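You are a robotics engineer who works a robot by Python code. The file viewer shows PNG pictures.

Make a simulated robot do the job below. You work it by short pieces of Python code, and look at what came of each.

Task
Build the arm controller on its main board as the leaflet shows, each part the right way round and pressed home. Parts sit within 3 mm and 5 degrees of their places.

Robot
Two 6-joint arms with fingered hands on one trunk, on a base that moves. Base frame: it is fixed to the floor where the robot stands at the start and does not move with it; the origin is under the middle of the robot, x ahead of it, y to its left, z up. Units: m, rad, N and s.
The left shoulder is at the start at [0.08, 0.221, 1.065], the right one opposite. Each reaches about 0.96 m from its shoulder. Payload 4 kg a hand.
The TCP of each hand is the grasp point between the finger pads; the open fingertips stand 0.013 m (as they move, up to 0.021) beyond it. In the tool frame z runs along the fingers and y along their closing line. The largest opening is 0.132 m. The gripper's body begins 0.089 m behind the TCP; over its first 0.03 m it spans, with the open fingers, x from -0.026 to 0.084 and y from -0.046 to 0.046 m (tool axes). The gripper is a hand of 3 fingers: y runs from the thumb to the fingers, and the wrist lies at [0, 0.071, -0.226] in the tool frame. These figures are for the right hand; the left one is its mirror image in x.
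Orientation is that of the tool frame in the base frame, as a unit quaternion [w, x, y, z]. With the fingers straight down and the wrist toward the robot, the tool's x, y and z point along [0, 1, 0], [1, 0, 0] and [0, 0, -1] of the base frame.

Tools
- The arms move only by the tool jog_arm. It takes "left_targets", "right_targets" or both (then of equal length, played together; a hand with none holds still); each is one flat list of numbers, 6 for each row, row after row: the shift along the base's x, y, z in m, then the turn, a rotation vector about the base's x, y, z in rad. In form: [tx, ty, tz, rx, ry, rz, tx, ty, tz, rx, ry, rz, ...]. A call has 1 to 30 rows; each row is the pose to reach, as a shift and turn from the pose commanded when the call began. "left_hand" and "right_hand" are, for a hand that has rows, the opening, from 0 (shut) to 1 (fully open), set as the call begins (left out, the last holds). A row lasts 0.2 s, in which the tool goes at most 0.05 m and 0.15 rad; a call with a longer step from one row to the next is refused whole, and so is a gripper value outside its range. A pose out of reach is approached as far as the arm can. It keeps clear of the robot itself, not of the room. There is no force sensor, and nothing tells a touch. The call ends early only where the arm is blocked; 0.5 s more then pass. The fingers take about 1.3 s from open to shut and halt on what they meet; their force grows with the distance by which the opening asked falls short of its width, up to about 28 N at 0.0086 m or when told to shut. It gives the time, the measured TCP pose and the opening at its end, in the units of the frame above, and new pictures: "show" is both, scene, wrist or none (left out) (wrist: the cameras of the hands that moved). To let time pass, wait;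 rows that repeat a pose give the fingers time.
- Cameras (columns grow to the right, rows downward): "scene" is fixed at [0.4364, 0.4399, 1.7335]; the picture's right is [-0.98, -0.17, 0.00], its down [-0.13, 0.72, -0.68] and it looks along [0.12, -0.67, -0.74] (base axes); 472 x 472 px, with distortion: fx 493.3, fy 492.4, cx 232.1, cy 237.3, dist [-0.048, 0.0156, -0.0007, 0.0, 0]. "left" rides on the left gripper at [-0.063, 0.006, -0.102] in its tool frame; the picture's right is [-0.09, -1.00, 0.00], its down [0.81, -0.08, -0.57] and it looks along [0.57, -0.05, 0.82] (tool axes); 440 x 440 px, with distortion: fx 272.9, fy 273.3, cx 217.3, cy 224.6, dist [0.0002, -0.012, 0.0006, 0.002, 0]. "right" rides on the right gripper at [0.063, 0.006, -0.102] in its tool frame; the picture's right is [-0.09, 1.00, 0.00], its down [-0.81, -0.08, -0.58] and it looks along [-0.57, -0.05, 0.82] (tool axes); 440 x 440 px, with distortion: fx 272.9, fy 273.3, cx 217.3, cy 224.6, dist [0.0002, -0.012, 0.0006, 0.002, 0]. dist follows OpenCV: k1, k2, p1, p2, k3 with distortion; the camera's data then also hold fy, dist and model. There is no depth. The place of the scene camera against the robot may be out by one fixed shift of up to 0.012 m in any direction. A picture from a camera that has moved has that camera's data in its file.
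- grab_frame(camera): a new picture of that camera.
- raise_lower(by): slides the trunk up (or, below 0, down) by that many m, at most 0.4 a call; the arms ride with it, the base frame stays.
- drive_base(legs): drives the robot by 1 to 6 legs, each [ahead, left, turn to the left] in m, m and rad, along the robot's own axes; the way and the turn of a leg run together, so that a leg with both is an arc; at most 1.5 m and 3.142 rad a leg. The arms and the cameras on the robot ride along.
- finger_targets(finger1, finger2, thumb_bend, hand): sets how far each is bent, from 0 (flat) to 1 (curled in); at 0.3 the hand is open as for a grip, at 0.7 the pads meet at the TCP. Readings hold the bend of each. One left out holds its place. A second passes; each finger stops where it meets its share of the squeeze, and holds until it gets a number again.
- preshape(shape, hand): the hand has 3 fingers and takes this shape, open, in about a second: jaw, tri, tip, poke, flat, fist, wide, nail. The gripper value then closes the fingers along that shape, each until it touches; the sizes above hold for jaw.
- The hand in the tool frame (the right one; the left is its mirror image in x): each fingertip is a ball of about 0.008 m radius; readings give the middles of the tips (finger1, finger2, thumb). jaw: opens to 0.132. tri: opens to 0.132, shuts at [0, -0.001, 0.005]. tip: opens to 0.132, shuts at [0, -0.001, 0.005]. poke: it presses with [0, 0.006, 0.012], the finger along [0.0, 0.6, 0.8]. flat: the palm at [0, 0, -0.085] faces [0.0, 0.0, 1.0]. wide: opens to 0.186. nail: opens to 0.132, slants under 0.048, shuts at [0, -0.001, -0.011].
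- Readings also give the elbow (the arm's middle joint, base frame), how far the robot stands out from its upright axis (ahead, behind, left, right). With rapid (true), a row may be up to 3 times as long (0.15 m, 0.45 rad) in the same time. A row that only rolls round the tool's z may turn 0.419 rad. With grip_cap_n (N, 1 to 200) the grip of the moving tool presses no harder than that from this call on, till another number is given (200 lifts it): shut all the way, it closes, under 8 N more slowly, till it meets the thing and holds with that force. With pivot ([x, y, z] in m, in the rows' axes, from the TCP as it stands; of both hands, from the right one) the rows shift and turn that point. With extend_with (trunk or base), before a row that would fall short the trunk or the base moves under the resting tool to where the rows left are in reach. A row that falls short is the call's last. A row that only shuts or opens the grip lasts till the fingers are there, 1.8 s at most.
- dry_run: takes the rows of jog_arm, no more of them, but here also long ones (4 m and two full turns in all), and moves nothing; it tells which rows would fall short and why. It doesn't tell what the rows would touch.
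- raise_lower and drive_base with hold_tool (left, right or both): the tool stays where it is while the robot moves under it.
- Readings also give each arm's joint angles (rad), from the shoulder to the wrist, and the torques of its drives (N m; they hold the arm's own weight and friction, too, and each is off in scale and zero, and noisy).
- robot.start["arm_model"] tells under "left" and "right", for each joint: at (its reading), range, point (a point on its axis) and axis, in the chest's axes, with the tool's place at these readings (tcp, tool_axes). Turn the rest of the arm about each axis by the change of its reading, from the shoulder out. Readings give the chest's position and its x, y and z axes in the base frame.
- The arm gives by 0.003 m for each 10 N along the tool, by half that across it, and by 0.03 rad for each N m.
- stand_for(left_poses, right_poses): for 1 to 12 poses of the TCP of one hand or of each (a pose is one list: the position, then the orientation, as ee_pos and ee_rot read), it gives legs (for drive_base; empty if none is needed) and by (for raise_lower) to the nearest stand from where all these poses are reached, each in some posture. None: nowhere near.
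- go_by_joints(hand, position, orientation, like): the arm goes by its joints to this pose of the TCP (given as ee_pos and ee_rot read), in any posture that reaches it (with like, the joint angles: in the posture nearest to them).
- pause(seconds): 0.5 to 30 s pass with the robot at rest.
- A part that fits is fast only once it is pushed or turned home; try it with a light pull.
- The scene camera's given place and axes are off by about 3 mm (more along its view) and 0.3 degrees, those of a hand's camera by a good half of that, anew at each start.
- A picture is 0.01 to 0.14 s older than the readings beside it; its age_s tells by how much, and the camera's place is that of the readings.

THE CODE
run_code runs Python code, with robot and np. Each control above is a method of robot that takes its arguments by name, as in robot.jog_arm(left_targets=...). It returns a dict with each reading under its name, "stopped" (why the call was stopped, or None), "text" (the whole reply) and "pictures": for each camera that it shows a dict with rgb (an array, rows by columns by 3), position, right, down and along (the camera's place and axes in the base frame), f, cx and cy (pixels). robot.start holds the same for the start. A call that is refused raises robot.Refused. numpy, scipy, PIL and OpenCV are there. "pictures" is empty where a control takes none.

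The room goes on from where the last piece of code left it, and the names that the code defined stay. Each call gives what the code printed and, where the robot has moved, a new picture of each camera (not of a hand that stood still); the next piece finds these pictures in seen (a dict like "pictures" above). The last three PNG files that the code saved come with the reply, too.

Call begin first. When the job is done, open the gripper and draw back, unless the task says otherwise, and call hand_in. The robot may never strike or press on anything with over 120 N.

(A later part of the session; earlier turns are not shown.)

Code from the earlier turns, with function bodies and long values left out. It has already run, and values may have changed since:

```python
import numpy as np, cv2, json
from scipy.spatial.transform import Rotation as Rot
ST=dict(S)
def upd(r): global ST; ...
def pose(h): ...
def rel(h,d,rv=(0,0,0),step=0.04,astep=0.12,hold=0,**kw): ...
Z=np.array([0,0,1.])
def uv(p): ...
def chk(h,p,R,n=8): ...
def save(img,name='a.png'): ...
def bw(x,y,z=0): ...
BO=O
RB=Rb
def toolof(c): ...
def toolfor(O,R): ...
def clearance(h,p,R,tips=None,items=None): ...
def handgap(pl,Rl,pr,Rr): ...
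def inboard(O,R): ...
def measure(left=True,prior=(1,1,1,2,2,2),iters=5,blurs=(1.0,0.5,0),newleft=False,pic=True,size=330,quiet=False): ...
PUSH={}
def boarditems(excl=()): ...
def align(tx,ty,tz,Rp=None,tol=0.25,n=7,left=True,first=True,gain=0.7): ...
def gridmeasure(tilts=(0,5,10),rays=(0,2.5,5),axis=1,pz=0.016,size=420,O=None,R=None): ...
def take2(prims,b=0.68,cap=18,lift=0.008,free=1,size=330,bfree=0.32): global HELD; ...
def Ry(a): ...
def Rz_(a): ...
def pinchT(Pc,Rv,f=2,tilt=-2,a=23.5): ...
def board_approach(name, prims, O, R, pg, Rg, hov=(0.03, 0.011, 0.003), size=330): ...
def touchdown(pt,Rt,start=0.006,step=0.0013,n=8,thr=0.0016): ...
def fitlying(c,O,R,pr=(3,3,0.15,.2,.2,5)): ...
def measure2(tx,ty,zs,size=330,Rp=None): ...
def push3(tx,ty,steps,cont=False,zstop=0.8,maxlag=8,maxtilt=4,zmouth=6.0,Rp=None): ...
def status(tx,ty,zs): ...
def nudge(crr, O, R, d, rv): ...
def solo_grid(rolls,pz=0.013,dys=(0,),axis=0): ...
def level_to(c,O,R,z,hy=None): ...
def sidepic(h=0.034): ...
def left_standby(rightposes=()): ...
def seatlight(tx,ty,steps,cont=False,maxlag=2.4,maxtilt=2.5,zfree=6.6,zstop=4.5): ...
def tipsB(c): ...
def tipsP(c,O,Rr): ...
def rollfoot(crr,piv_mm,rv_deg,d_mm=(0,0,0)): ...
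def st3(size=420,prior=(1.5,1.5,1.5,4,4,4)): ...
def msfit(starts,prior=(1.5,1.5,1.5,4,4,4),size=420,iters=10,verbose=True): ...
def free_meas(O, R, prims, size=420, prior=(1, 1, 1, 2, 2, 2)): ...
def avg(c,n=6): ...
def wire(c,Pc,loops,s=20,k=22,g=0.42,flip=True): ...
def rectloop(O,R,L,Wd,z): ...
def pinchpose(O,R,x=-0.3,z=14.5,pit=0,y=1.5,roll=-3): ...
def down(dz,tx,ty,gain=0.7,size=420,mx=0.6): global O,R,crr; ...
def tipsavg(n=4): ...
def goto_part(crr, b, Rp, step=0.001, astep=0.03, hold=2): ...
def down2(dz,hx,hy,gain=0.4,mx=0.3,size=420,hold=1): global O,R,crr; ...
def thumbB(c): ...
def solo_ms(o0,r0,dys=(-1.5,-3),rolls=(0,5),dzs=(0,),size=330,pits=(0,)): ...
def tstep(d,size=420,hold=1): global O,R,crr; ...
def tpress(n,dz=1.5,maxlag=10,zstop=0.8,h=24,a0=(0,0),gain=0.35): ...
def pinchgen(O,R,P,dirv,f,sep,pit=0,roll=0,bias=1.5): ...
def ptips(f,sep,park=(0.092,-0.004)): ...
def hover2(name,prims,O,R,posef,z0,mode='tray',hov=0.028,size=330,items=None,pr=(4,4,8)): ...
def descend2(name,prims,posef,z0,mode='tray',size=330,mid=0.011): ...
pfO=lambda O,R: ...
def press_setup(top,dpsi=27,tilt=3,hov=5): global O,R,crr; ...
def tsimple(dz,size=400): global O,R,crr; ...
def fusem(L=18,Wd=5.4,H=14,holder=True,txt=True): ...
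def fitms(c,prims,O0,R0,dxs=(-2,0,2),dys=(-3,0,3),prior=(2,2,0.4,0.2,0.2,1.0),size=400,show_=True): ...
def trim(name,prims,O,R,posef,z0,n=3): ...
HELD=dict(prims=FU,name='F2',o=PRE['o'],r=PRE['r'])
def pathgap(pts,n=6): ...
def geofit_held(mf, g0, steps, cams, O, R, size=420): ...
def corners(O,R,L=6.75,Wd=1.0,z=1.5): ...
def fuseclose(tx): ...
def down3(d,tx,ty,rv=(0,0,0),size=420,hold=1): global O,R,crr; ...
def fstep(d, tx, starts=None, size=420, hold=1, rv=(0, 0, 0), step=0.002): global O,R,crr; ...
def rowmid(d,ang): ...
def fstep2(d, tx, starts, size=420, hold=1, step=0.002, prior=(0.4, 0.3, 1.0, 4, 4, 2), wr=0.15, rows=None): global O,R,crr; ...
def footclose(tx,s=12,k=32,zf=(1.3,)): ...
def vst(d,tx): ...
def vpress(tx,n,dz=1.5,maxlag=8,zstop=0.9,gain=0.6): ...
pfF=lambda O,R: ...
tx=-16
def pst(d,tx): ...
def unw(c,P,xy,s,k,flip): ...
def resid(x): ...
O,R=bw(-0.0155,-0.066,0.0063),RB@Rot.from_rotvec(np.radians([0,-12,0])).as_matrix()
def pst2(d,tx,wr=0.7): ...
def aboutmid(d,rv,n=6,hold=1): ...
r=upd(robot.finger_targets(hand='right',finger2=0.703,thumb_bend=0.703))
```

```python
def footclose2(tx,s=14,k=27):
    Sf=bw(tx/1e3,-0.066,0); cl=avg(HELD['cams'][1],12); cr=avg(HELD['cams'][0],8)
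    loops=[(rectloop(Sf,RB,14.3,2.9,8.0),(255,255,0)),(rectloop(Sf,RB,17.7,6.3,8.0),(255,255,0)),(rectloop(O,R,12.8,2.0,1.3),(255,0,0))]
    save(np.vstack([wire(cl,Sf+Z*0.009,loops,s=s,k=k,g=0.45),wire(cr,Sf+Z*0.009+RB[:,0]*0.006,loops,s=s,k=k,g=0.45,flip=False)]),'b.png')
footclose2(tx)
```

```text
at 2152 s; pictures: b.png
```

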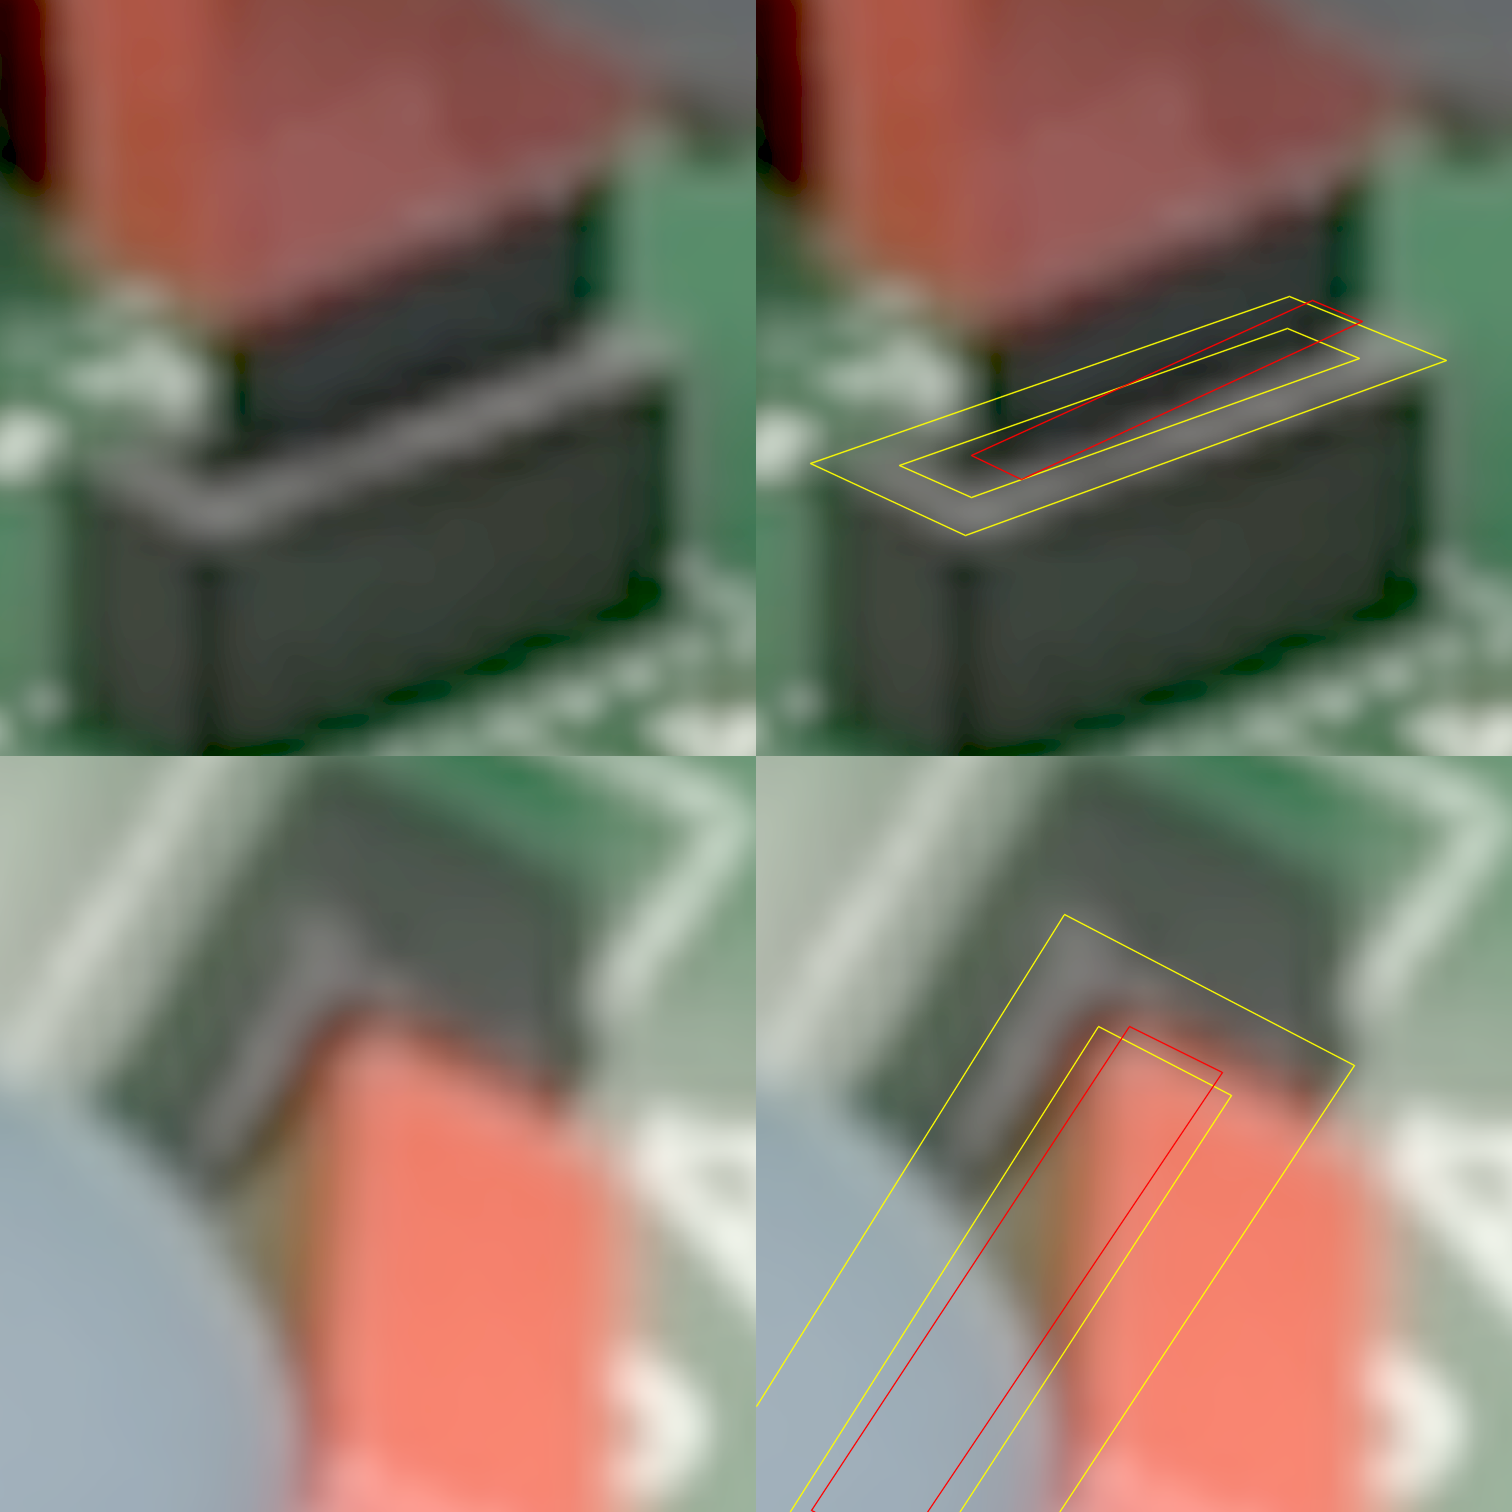

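```python
b,a=pst2([3.3,0.2,-1.0],tx)
footclose(tx,14,27,zf=(1.3,))
```

```text
part [-14.84 -65.7    7.12] [ 0.2  4.1 -0.4] e [8.1 3.7] tcp [ -4.6 -61.5  32.3] lag -0.2 midB [ -9.7 -64.7  28. ] tipsP [[3.6, -8.9, 21.6], [3.7, 11.1, 20.8]] [12.32, 5.97]
at 2153 s; pictures: scene, right, a.png, b.png
```

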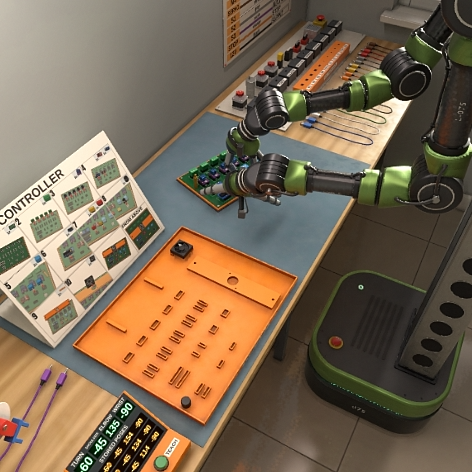

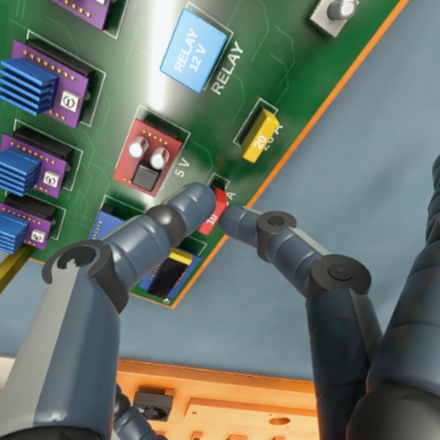

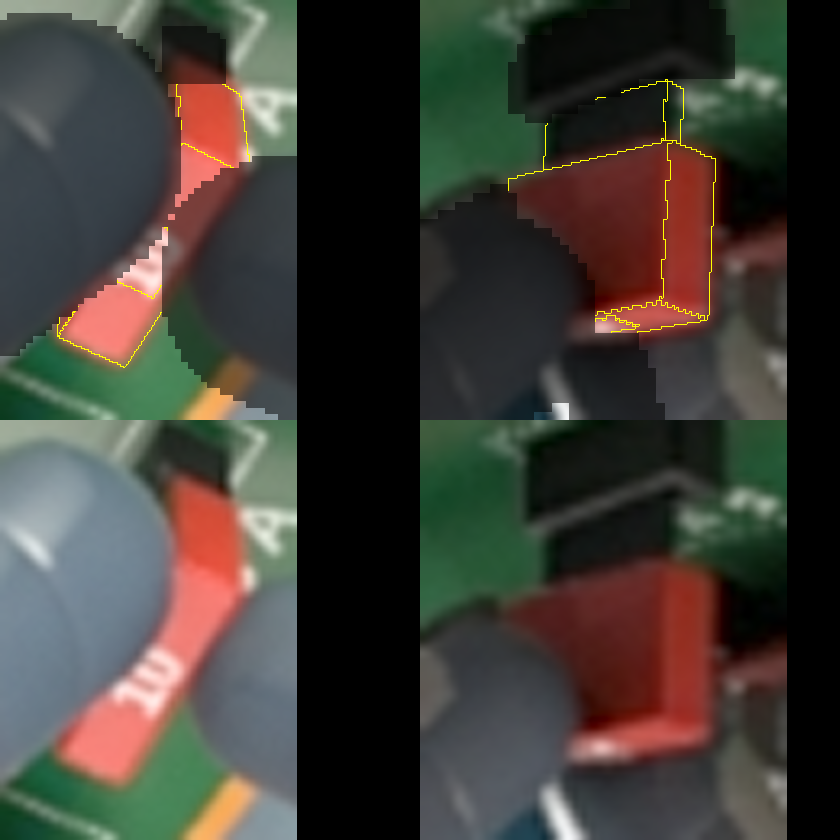

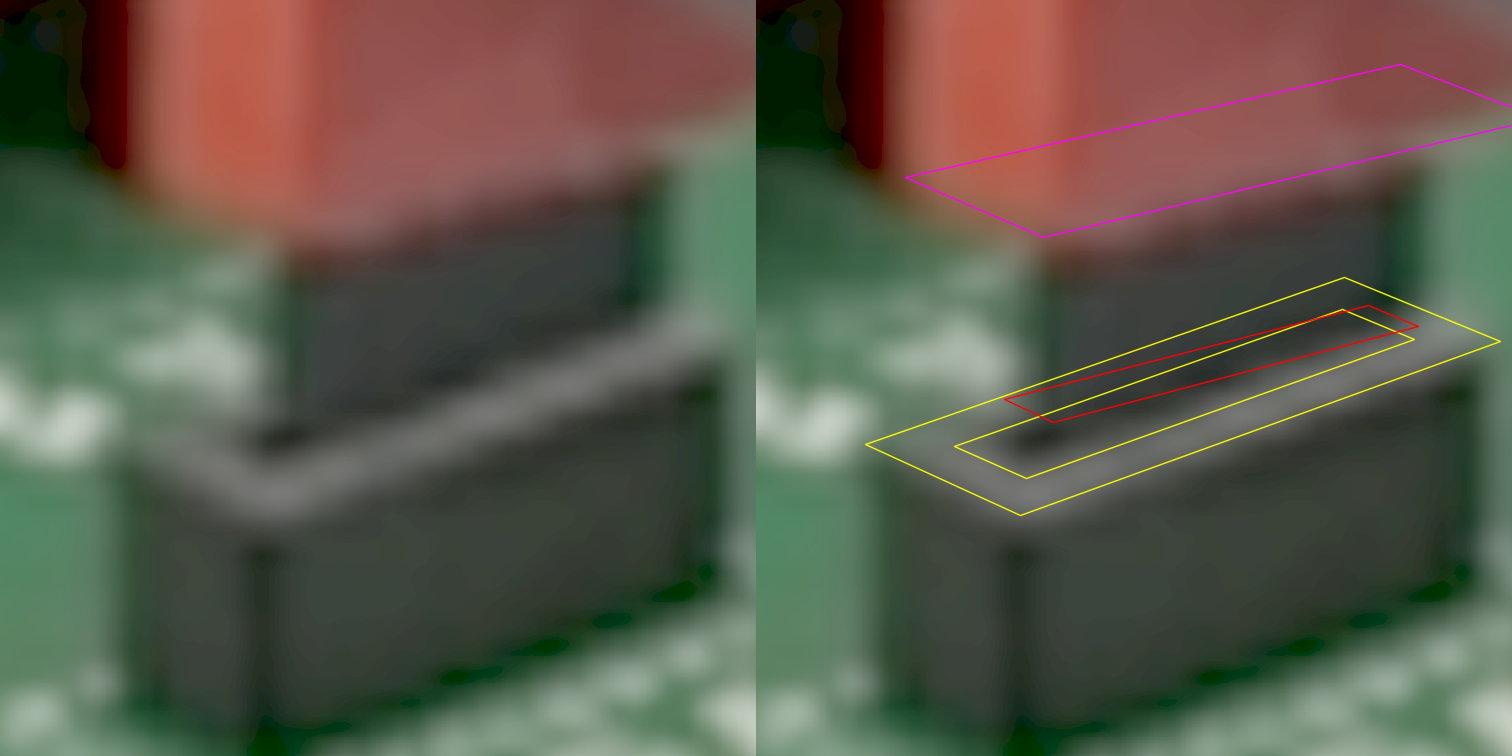

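```python
b,a=pst2([-0.9,-0.2,-4.5],tx)
r=upd(robot.finger_targets(hand='right',finger2=0.712,thumb_bend=0.712)); print(r['right_fingertips'],r['right_bend'])
r=upd(robot.pause(seconds=0.5)); print(r['right_fingertips'],r['right_bend'])
b,a=pst2([0,0,0],tx)
```

```text
part [-14.59 -65.67   7.35] [0.  4.5 0.4] e [8.2 5. ] tcp [ -5.2 -61.5  28.1] lag 0.1 midB [-10.3 -64.8  23.8] tipsP [[2.8, -9.1, 17.1], [3.2, 10.9, 16.4]] [13.04, 6.01] 
[[0.0122, 0.0924, -0.0038], [-0.0125, 0.0059, 0.0043], [0.0004, -0.0062, 0.0043]] [0.12, 0.71, 0.71]
[[0.0122, 0.0924, -0.0038], [-0.0124, 0.0059, 0.0049], [0.0004, -0.0062, 0.0043]] [0.12, 0.71, 0.7]
part [-14.36 -64.62   7.9 ] [ 1.3  4.1 -8.4] e [7.6 4.4] tcp [ -5.1 -61.5  28.1] lag 0.1 midB [-10.2 -64.9  23.6] tipsP [[2.6, -8.2, 15.9], [3.5, 9.4, 16.1]] [12.84, 5.42]
at 2156 s; pictures: scene, right, a.png
```

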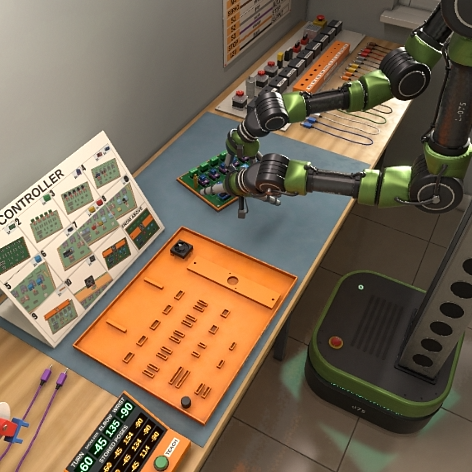

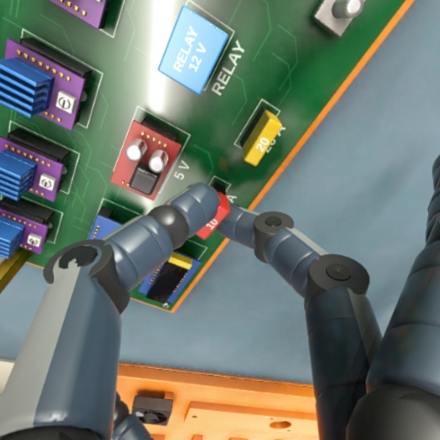

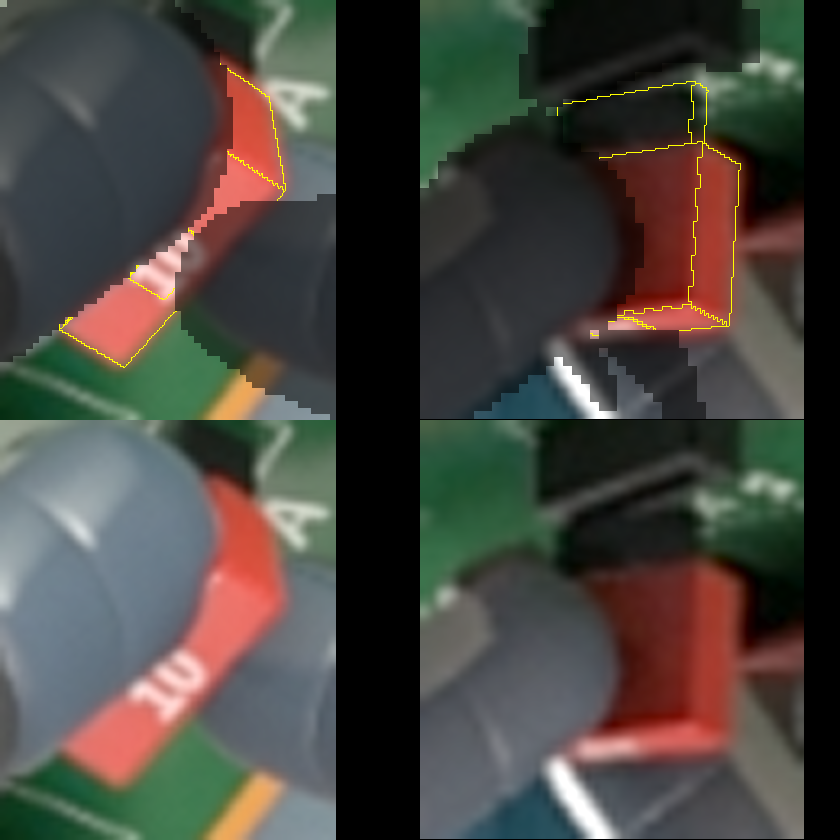

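```python
r=rel('right',[0,0,0.003],step=0.0015,hold=2); print(r['right_fingertips'],r['right_bend'])
b,a=inboard(O,R)
b,a=fstep2([0,0,0],tx,[(b,a),(b+[0,0,3],a),(b+[0,0,3],a*[1,1,0.3]),(b+[0,0,3],a+[0,6,0])],wr=0.7,prior=(1,1,1.2,4,4,3))
```

```text
[[0.0122, 0.0924, -0.0038], [-0.0124, 0.0059, 0.0049], [0.0004, -0.0062, 0.0043]] [0.12, 0.71, 0.7]
part [-13.79 -65.29  10.61] [ 1.1  3.4 -8.4] e [7.8 3.3] tcp [ -4.8 -62.1  30.8] lag 2.7 midB [ -9.8 -65.5  26.2] tipsP [[2.5, -8.2, 15.7], [3.4, 9.4, 16.0]] [12.36, 5.45]
at 2157 s; pictures: scene, a.png
```

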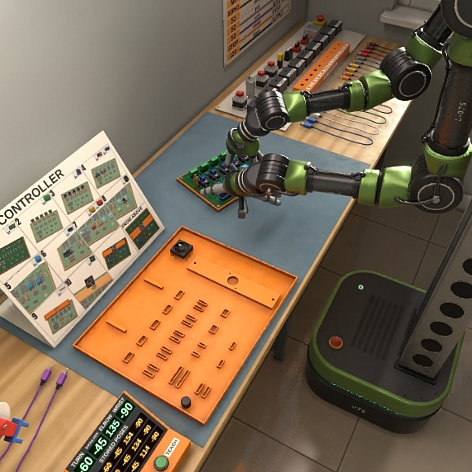

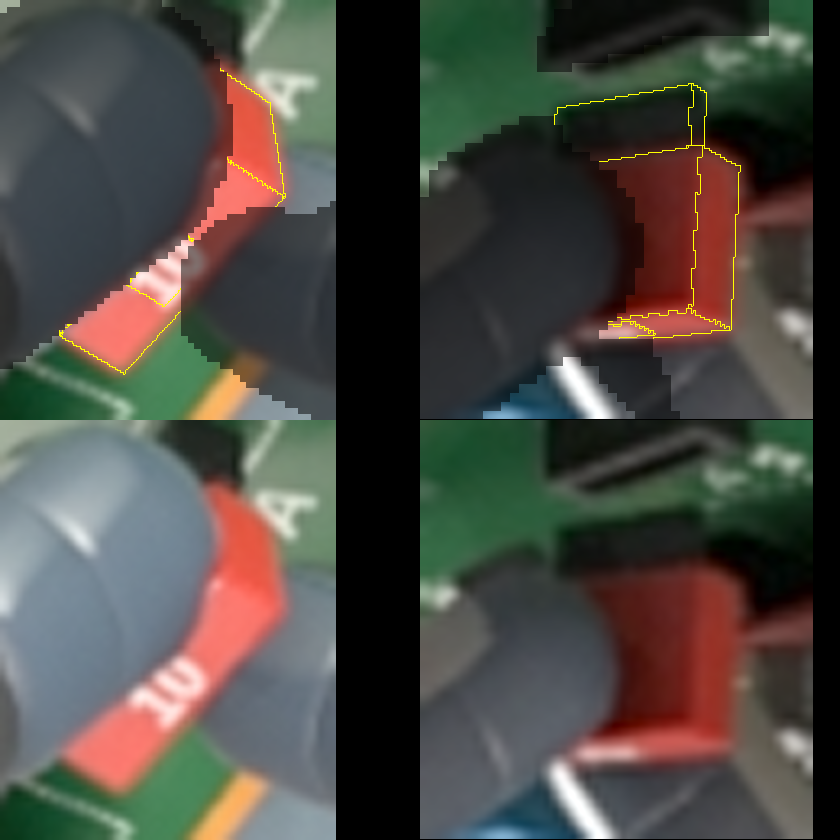

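```python
Rp=Rot.from_rotvec(np.radians([0,-3,0])).as_matrix()
pn,Rn=toolfor(bw(-0.016,-0.066,0.0057),RB@Rp); print(chk('right',pn,Rn)[0],handgap(*pose('left'),pn,Rn),clearance('right',pn-Z*0.005,Rn,tips=ptips(2,15),items=[it for it in boarditems([]) if it[0]!='fix']))
ok=align(tx,-66,9.6,Rp=Rp); print(ok)
crr,O,R=measure(True,iters=4,blurs=(0.7,0),quiet=True,pic=False); footclose(tx,14,27,zf=(1.3,))
```

```text
0.21 56.2 (6.2, 'buck:ind', 10)
part [-13.69 -65.26  10.67] [ 1.39  3.   -7.97] tcp [ -4.79 -62.14  30.76] slip [-0.  -0.1  0.1 -0.5  0.1  0.4] ncc [0.85 0.79] w 0.0858
part [-16.54 -66.33   9.62] [-0.37 -2.96  0.42] tcp [-10.28 -61.34  30.58] slip [-0.   0.2 -0.2  0.2 -0.   0.2] ncc [0.86 0.79] w 0.0858
part [-16.38 -65.17   9.73] [ 0.29 -2.75  0.17] tcp [-10.13 -60.42  30.62] slip [ 0.2 -0.2  0.  -0.3 -0.6 -0.2] ncc [0.8  0.78] w 0.0858
part [-15.88 -65.85   8.85] [ 0.7  -3.12  0.01] tcp [ -9.71 -61.22  29.73] slip [ 0.  -0.1  0.  -0.5 -0.1 -0.1] ncc [0.82 0.79] w 0.0858
True
at 2161 s; pictures: scene, right, a.png, b.png
```

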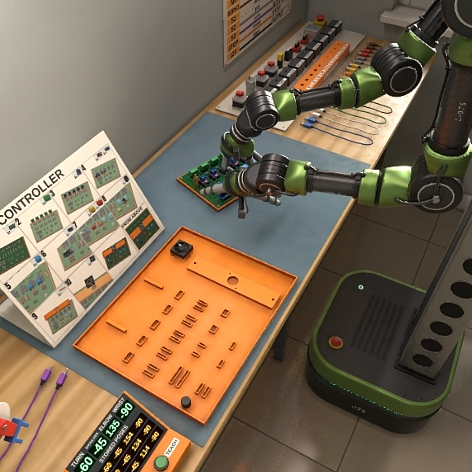

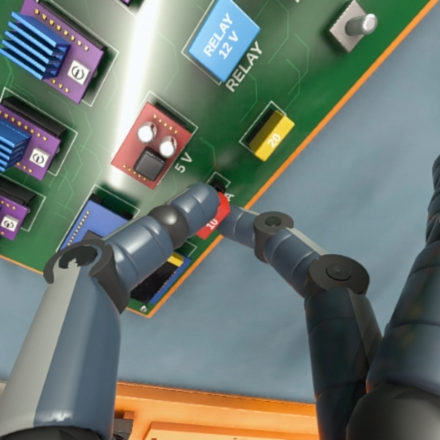

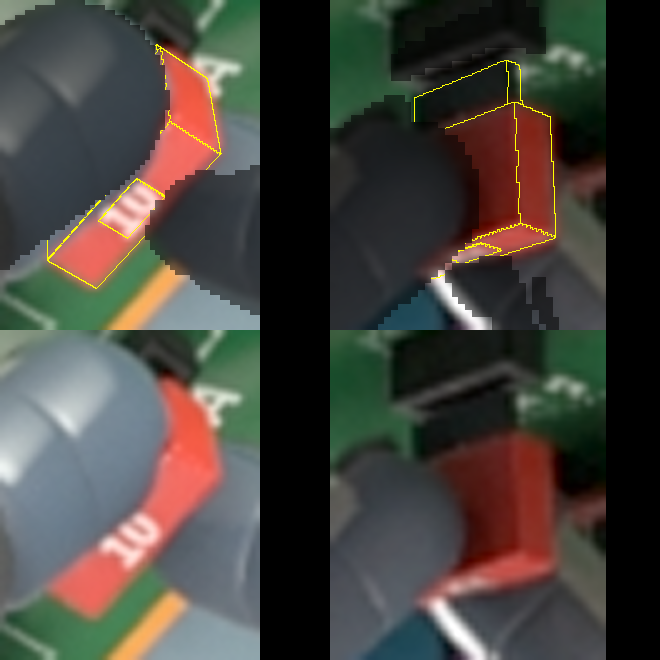

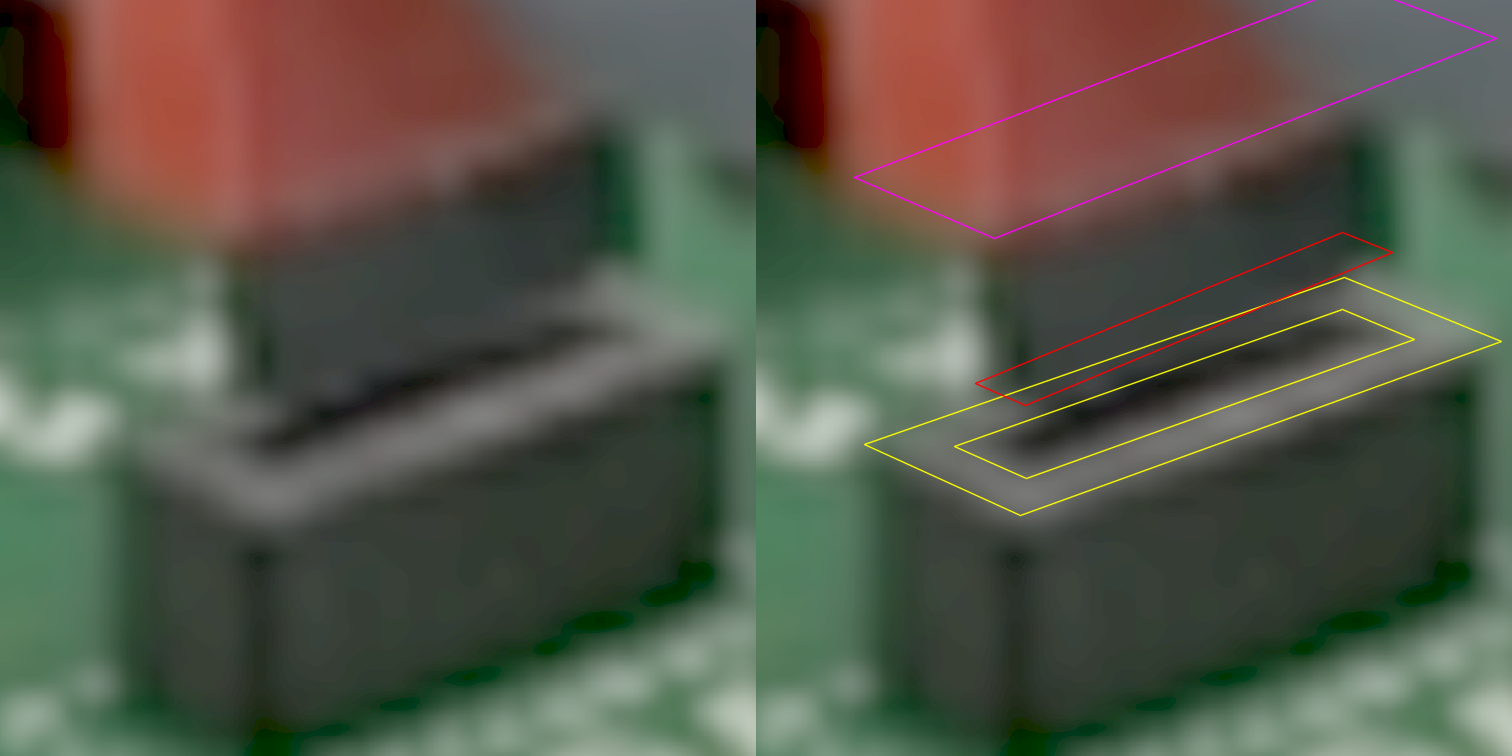

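```python
PUSH['cmd']=(RB.T@(toolof(crr)[0]-BO)*1000)[2]
for k in range(4):
    b,a=down(1.2,tx,-66,mx=0.4)
    if np.abs(a[:2]).max()>6 or PUSH['lag']>2: break
print(ST['right_fingertips'],ST['right_bend'])
footclose(tx,14,27,zf=(1.3,))
```

```text
part [-15.86 -65.66   8.25] [ 1.4 -3.9 -0.1] tcp [-10.  -61.2  29. ] lag 0.4 tipsP [[2.5, -8.2, 15.9], [3.4, 9.4, 15.5]] [13.01, -0.58, 5.76]
part [-16.23 -66.05   7.65] [ 1.2 -2.9 -0.8] tcp [-10.1 -61.6  28.2] lag 0.8 tipsP [[2.5, -8.1, 15.7], [3.2, 9.5, 15.4]] [12.51, -0.44, 5.77]
part [-16.31 -65.6    6.75] [ 1.7 -0.9 -0.9] tcp [ -9.7 -61.2  26.9] lag 0.8 tipsP [[2.5, -8.1, 15.5], [3.2, 9.5, 15.0]] [12.64, 0.31, 5.33]
part [-16.2  -65.57   6.26] [ 2.9  0.8 -0.1] tcp [ -9.7 -61.3  25. ] lag 0.1 tipsP [[1.7, -7.8, 15.5], [2.7, 9.6, 13.5]] [12.38, 0.0, 5.62]
[[0.0122, 0.0924, -0.0038], [-0.0123, 0.0059, 0.0037], [0.0004, -0.0062, 0.0043]] [0.12, 0.71, 0.7]
at 2164 s; pictures: scene, right, a.png, b.png
```

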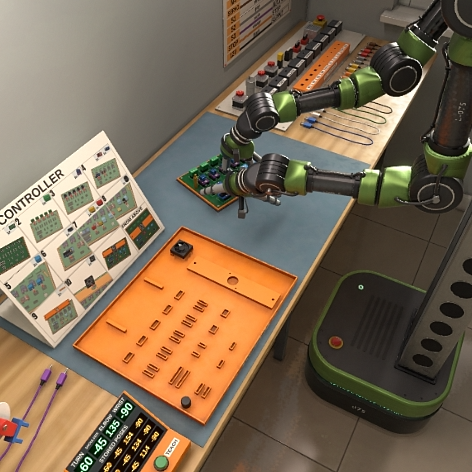

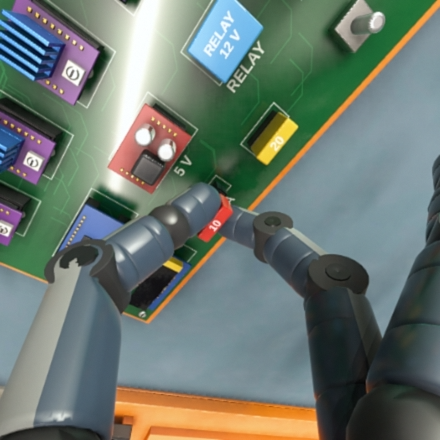

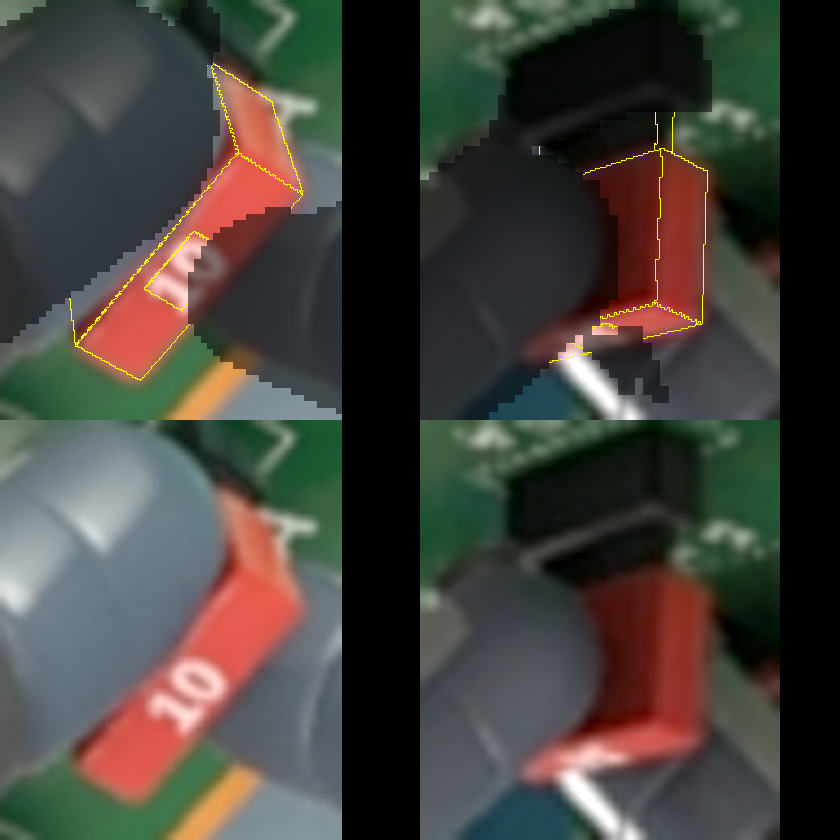

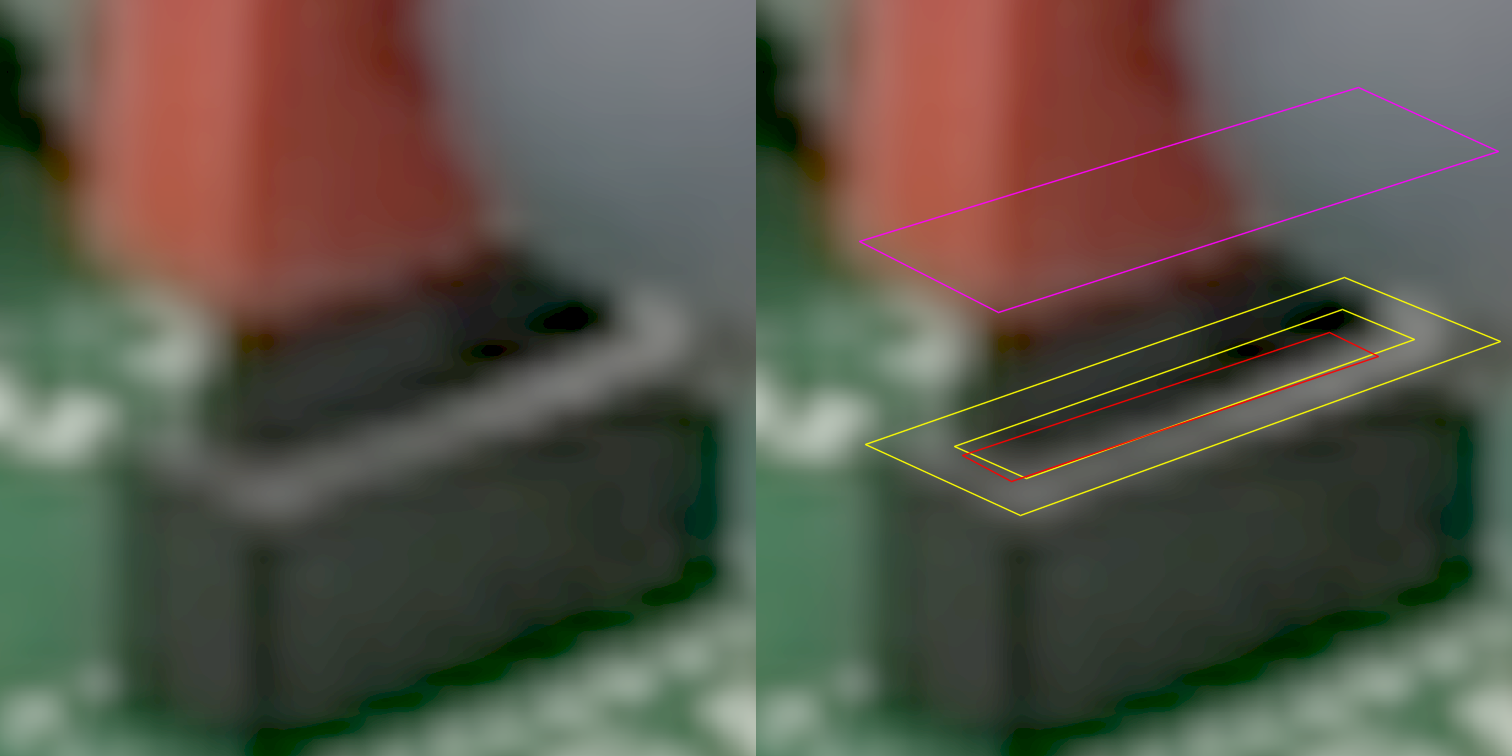

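```python
for k in range(3):
    b,a=inboard(O,R)
    b,a=pst([float(np.clip(-np.radians(a[1])*14*0.5,-0.5,0.5)),float(np.clip(np.radians(a[0])*14*0.5,-0.5,0.5)),-1.3],tx)
    print(ST['right_bend'])
    if np.abs(a[:2]).max()>6 or PUSH['lag']>4: break
```

```text
part [-16.38 -65.56   6.24] [3.4 0.6 0.5] e [9.8 5.5] tcp [ -9.9 -61.5  25. ] lag 1.4 midB [-14.  -65.6  20.7] tipsP [[1.7, -7.9, 15.6], [2.9, 9.5, 13.4]] [13.02, 5.5] 
[0.12, 0.71, 0.7]
part [-16.33 -65.69   6.27] [2.8 1.2 0.3] e [8.9 5.1] tcp [ -9.4 -61.3  23.6] lag 1.3 midB [-13.6 -65.6  19.9] tipsP [[2.0, -7.8, 14.0], [3.0, 9.3, 13.4]] [12.67, 5.9] 
[0.12, 0.71, 0.7]
part [-16.32 -65.37   6.16] [2.4 1.4 0.7] e [8.8 5.2] tcp [-10.  -60.7  22. ] lag 1.0 midB [-14.2 -64.6  18.2] tipsP [[1.2, -6.8, 12.2], [2.5, 9.4, 11.9]] [13.15, 4.87] 
[0.12, 0.71, 0.7]
at 2165 s; pictures: scene, right, a.png
```

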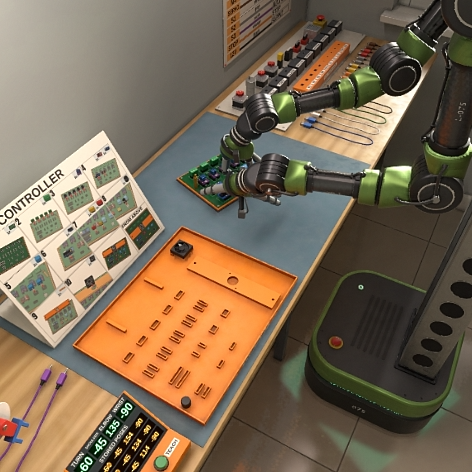

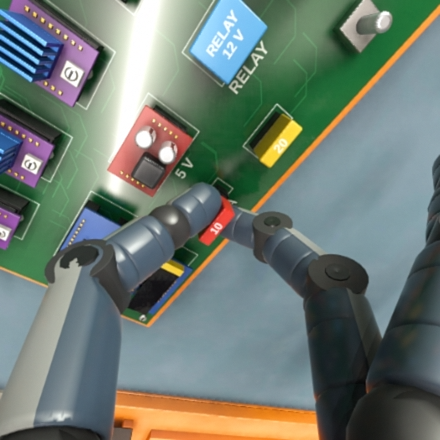

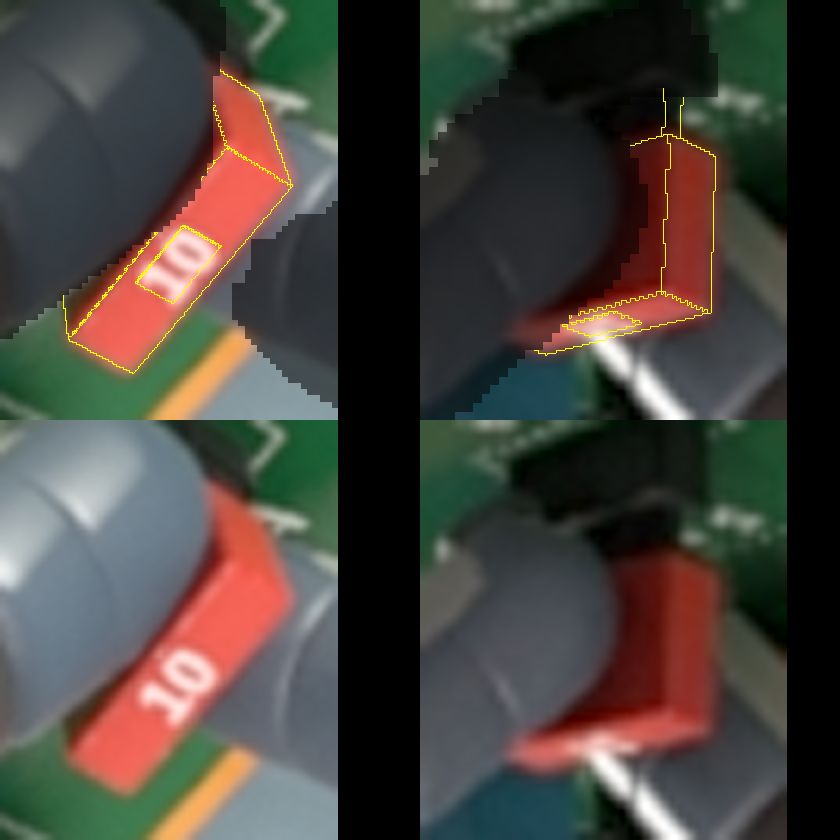

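```python
r=upd(robot.finger_targets(hand='right',finger2=0.697,thumb_bend=0.697)); print(r['right_fingertips'],r['right_bend'])
b,a=inboard(O,R)
b,a=fstep2([-0.8,0.3,9.0],tx,[(b,a),((tx,-66,6.3),(0,0,0)),((tx,-66,6.3),(0,8,0)),((tx,-66,6.3),(0,-8,0)),(b+[0,0,9],a),(b+[0,0,4],a)],step=0.005,hold=0,wr=0.7,prior=(1,1,1.2,4,4,3))
print(ST['right_fingertips'],ST['right_bend'])
```

```text
[[0.0122, 0.0924, -0.0038], [-0.0123, 0.0105, 0.0058], [0.0003, -0.0112, 0.0047]] [0.12, 0.68, 0.69]
part [-16.16 -63.34   7.44] [ 4.5 10.2  2.6] e [14.1  9.5] tcp [-10.9 -60.5  30.7] lag 0.7 midB [-15.2 -64.3  25.7] tipsP [[0.1, -10.8, 20.2], [-4.6, 11.8, 16.1]] [13.38, 5.64] 
[[0.0122, 0.0924, -0.0038], [-0.0114, 0.0098, 0.0047], [-0.0005, -0.011, 0.0047]] [0.12, 0.69, 0.69]
at 2167 s; pictures: scene, right, a.png
```

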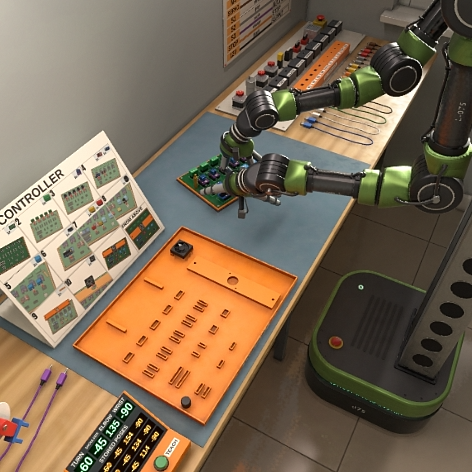

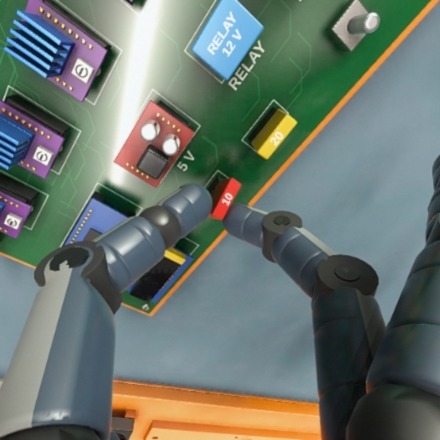

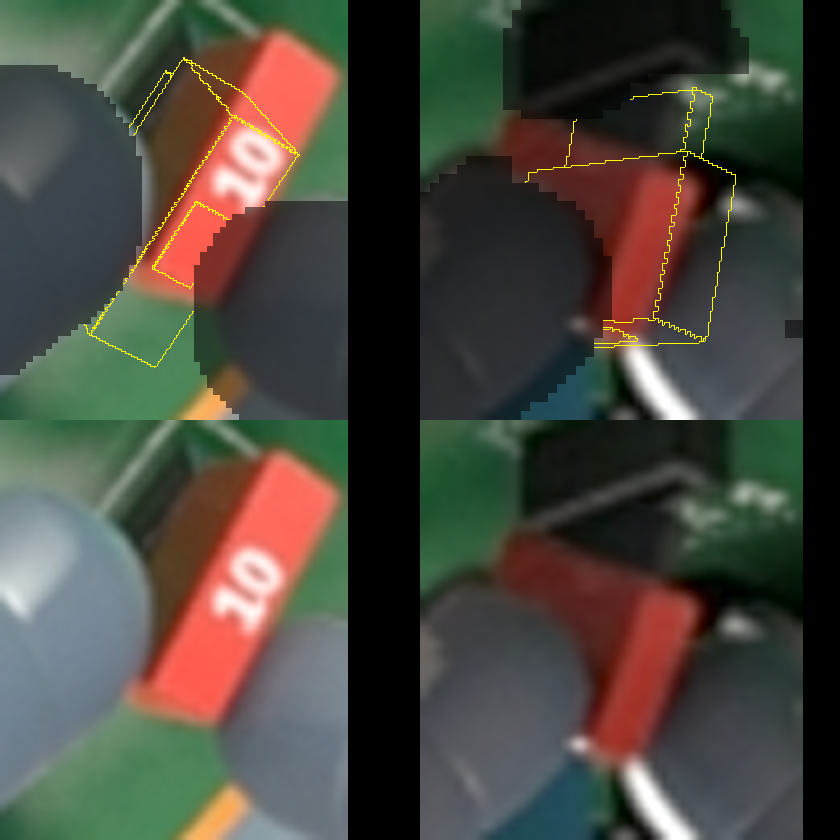

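```python
O,R=bw(-0.0167,-0.0657,0.006),RB@Rot.from_rotvec(np.radians([0,28,0])).as_matrix()
b,a=fstep2([0,0,0],tx,[((-16.7,-65.7,6.0),(ro,pi_,0)) for ro in (-4,4) for pi_ in (24,30)],wr=0.7,prior=(1,1,1.2,4,4,3))
footclose(tx,16,24,zf=(1.3,))
```

```text
part [-17.84 -66.03   6.31] [-0.6 31.6  1.3] e [8.  4.2] tcp [-10.9 -60.5  30.7] lag 0.7 midB [-15.2 -64.3  25.7] tipsP [[-5.8, -9.8, 20.0], [-10.0, 13.0, 15.9]] [13.38, 5.64]
at 2167 s; pictures: a.png, b.png
```

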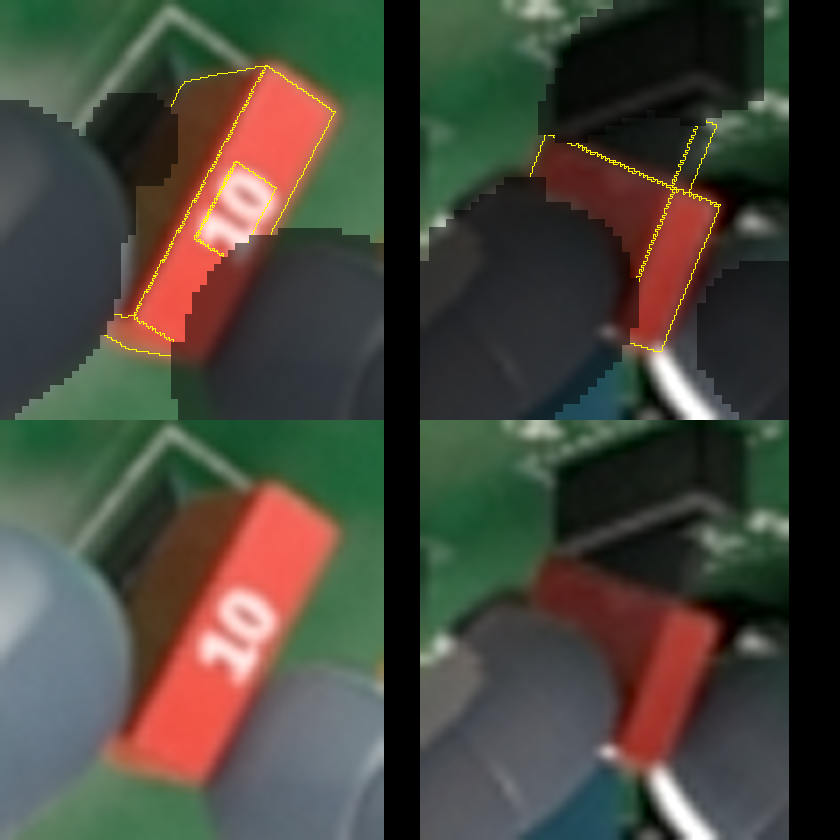

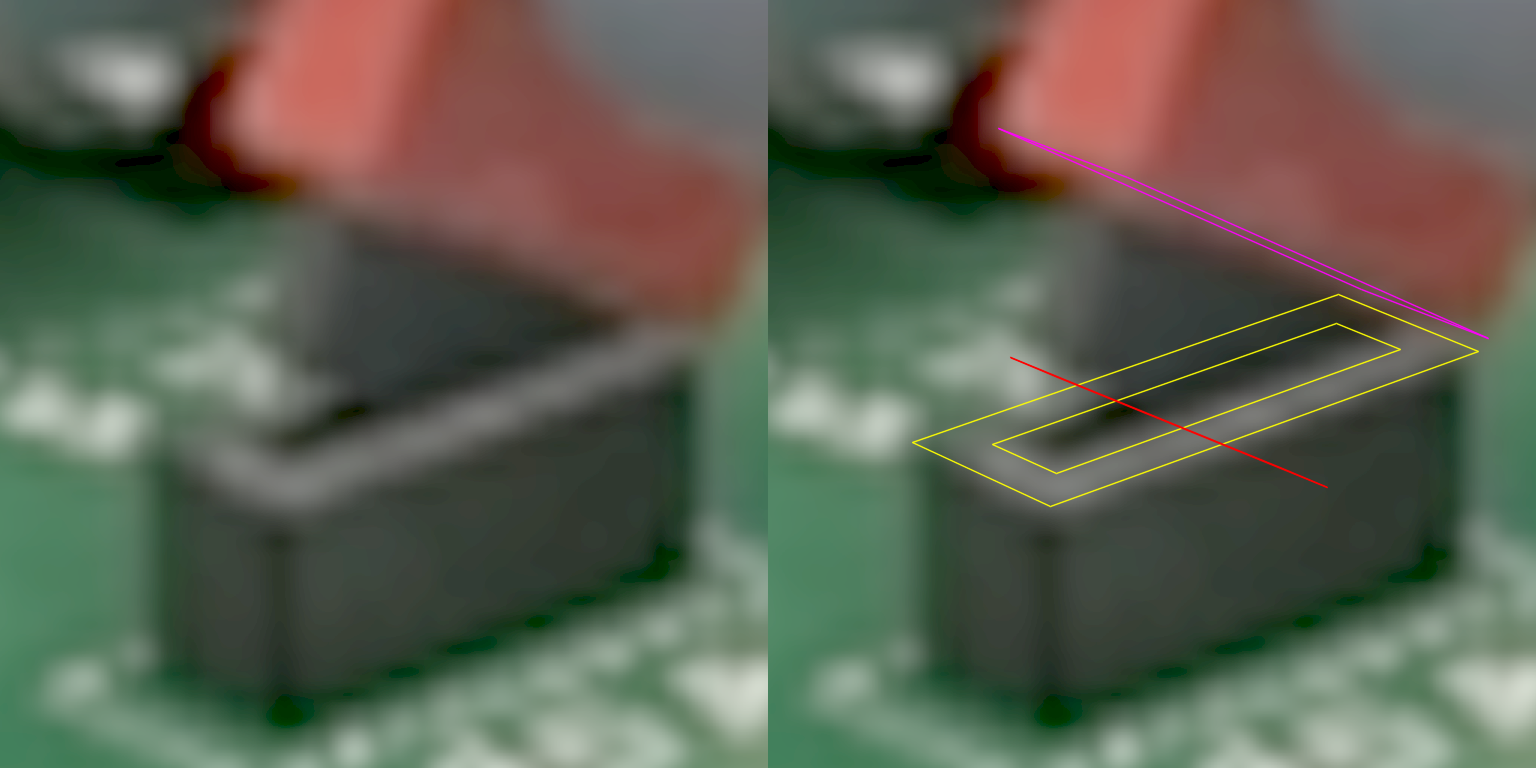

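```python
r=rel('right',RB@np.array([9.0,-0.1,4.9])*1e-3,step=0.004,hold=0); PUSH['cmd']+=4.9
r=upd(robot.finger_targets(hand='right',finger2=0.708,thumb_bend=0.708)); print(r['right_fingertips'],r['right_bend'])
r=upd(robot.finger_targets(hand='right',finger2=0.72,thumb_bend=0.72)); print(r['right_fingertips'],r['right_bend'])
b,a=fstep2([0,0,0],tx,[((-17.8,-66,6.3),(ro,pi_,0)) for ro in (-3,3) for pi_ in (27,32)],wr=0.3)
```

```text
[[0.0122, 0.0924, -0.0038], [-0.0118, 0.0075, 0.005], [0.0005, -0.0095, 0.0035]] [0.12, 0.7, 0.7]
[[0.0122, 0.0924, -0.0038], [-0.0121, 0.0048, 0.003], [-0.0004, -0.006, 0.003]] [0.12, 0.72, 0.72]
part [-17.74 -66.27   6.6 ] [-2.1 30.9  0.8] e [10.4  4.7] tcp [ -1.9 -60.5  35.1] lag 0.2 midB [ -6.6 -64.5  31.8] tipsP [[-4.0, -7.2, 27.0], [-2.7, 8.7, 27.8]] [12.83, 5.66]
at 2170 s; pictures: scene, right, a.png
```

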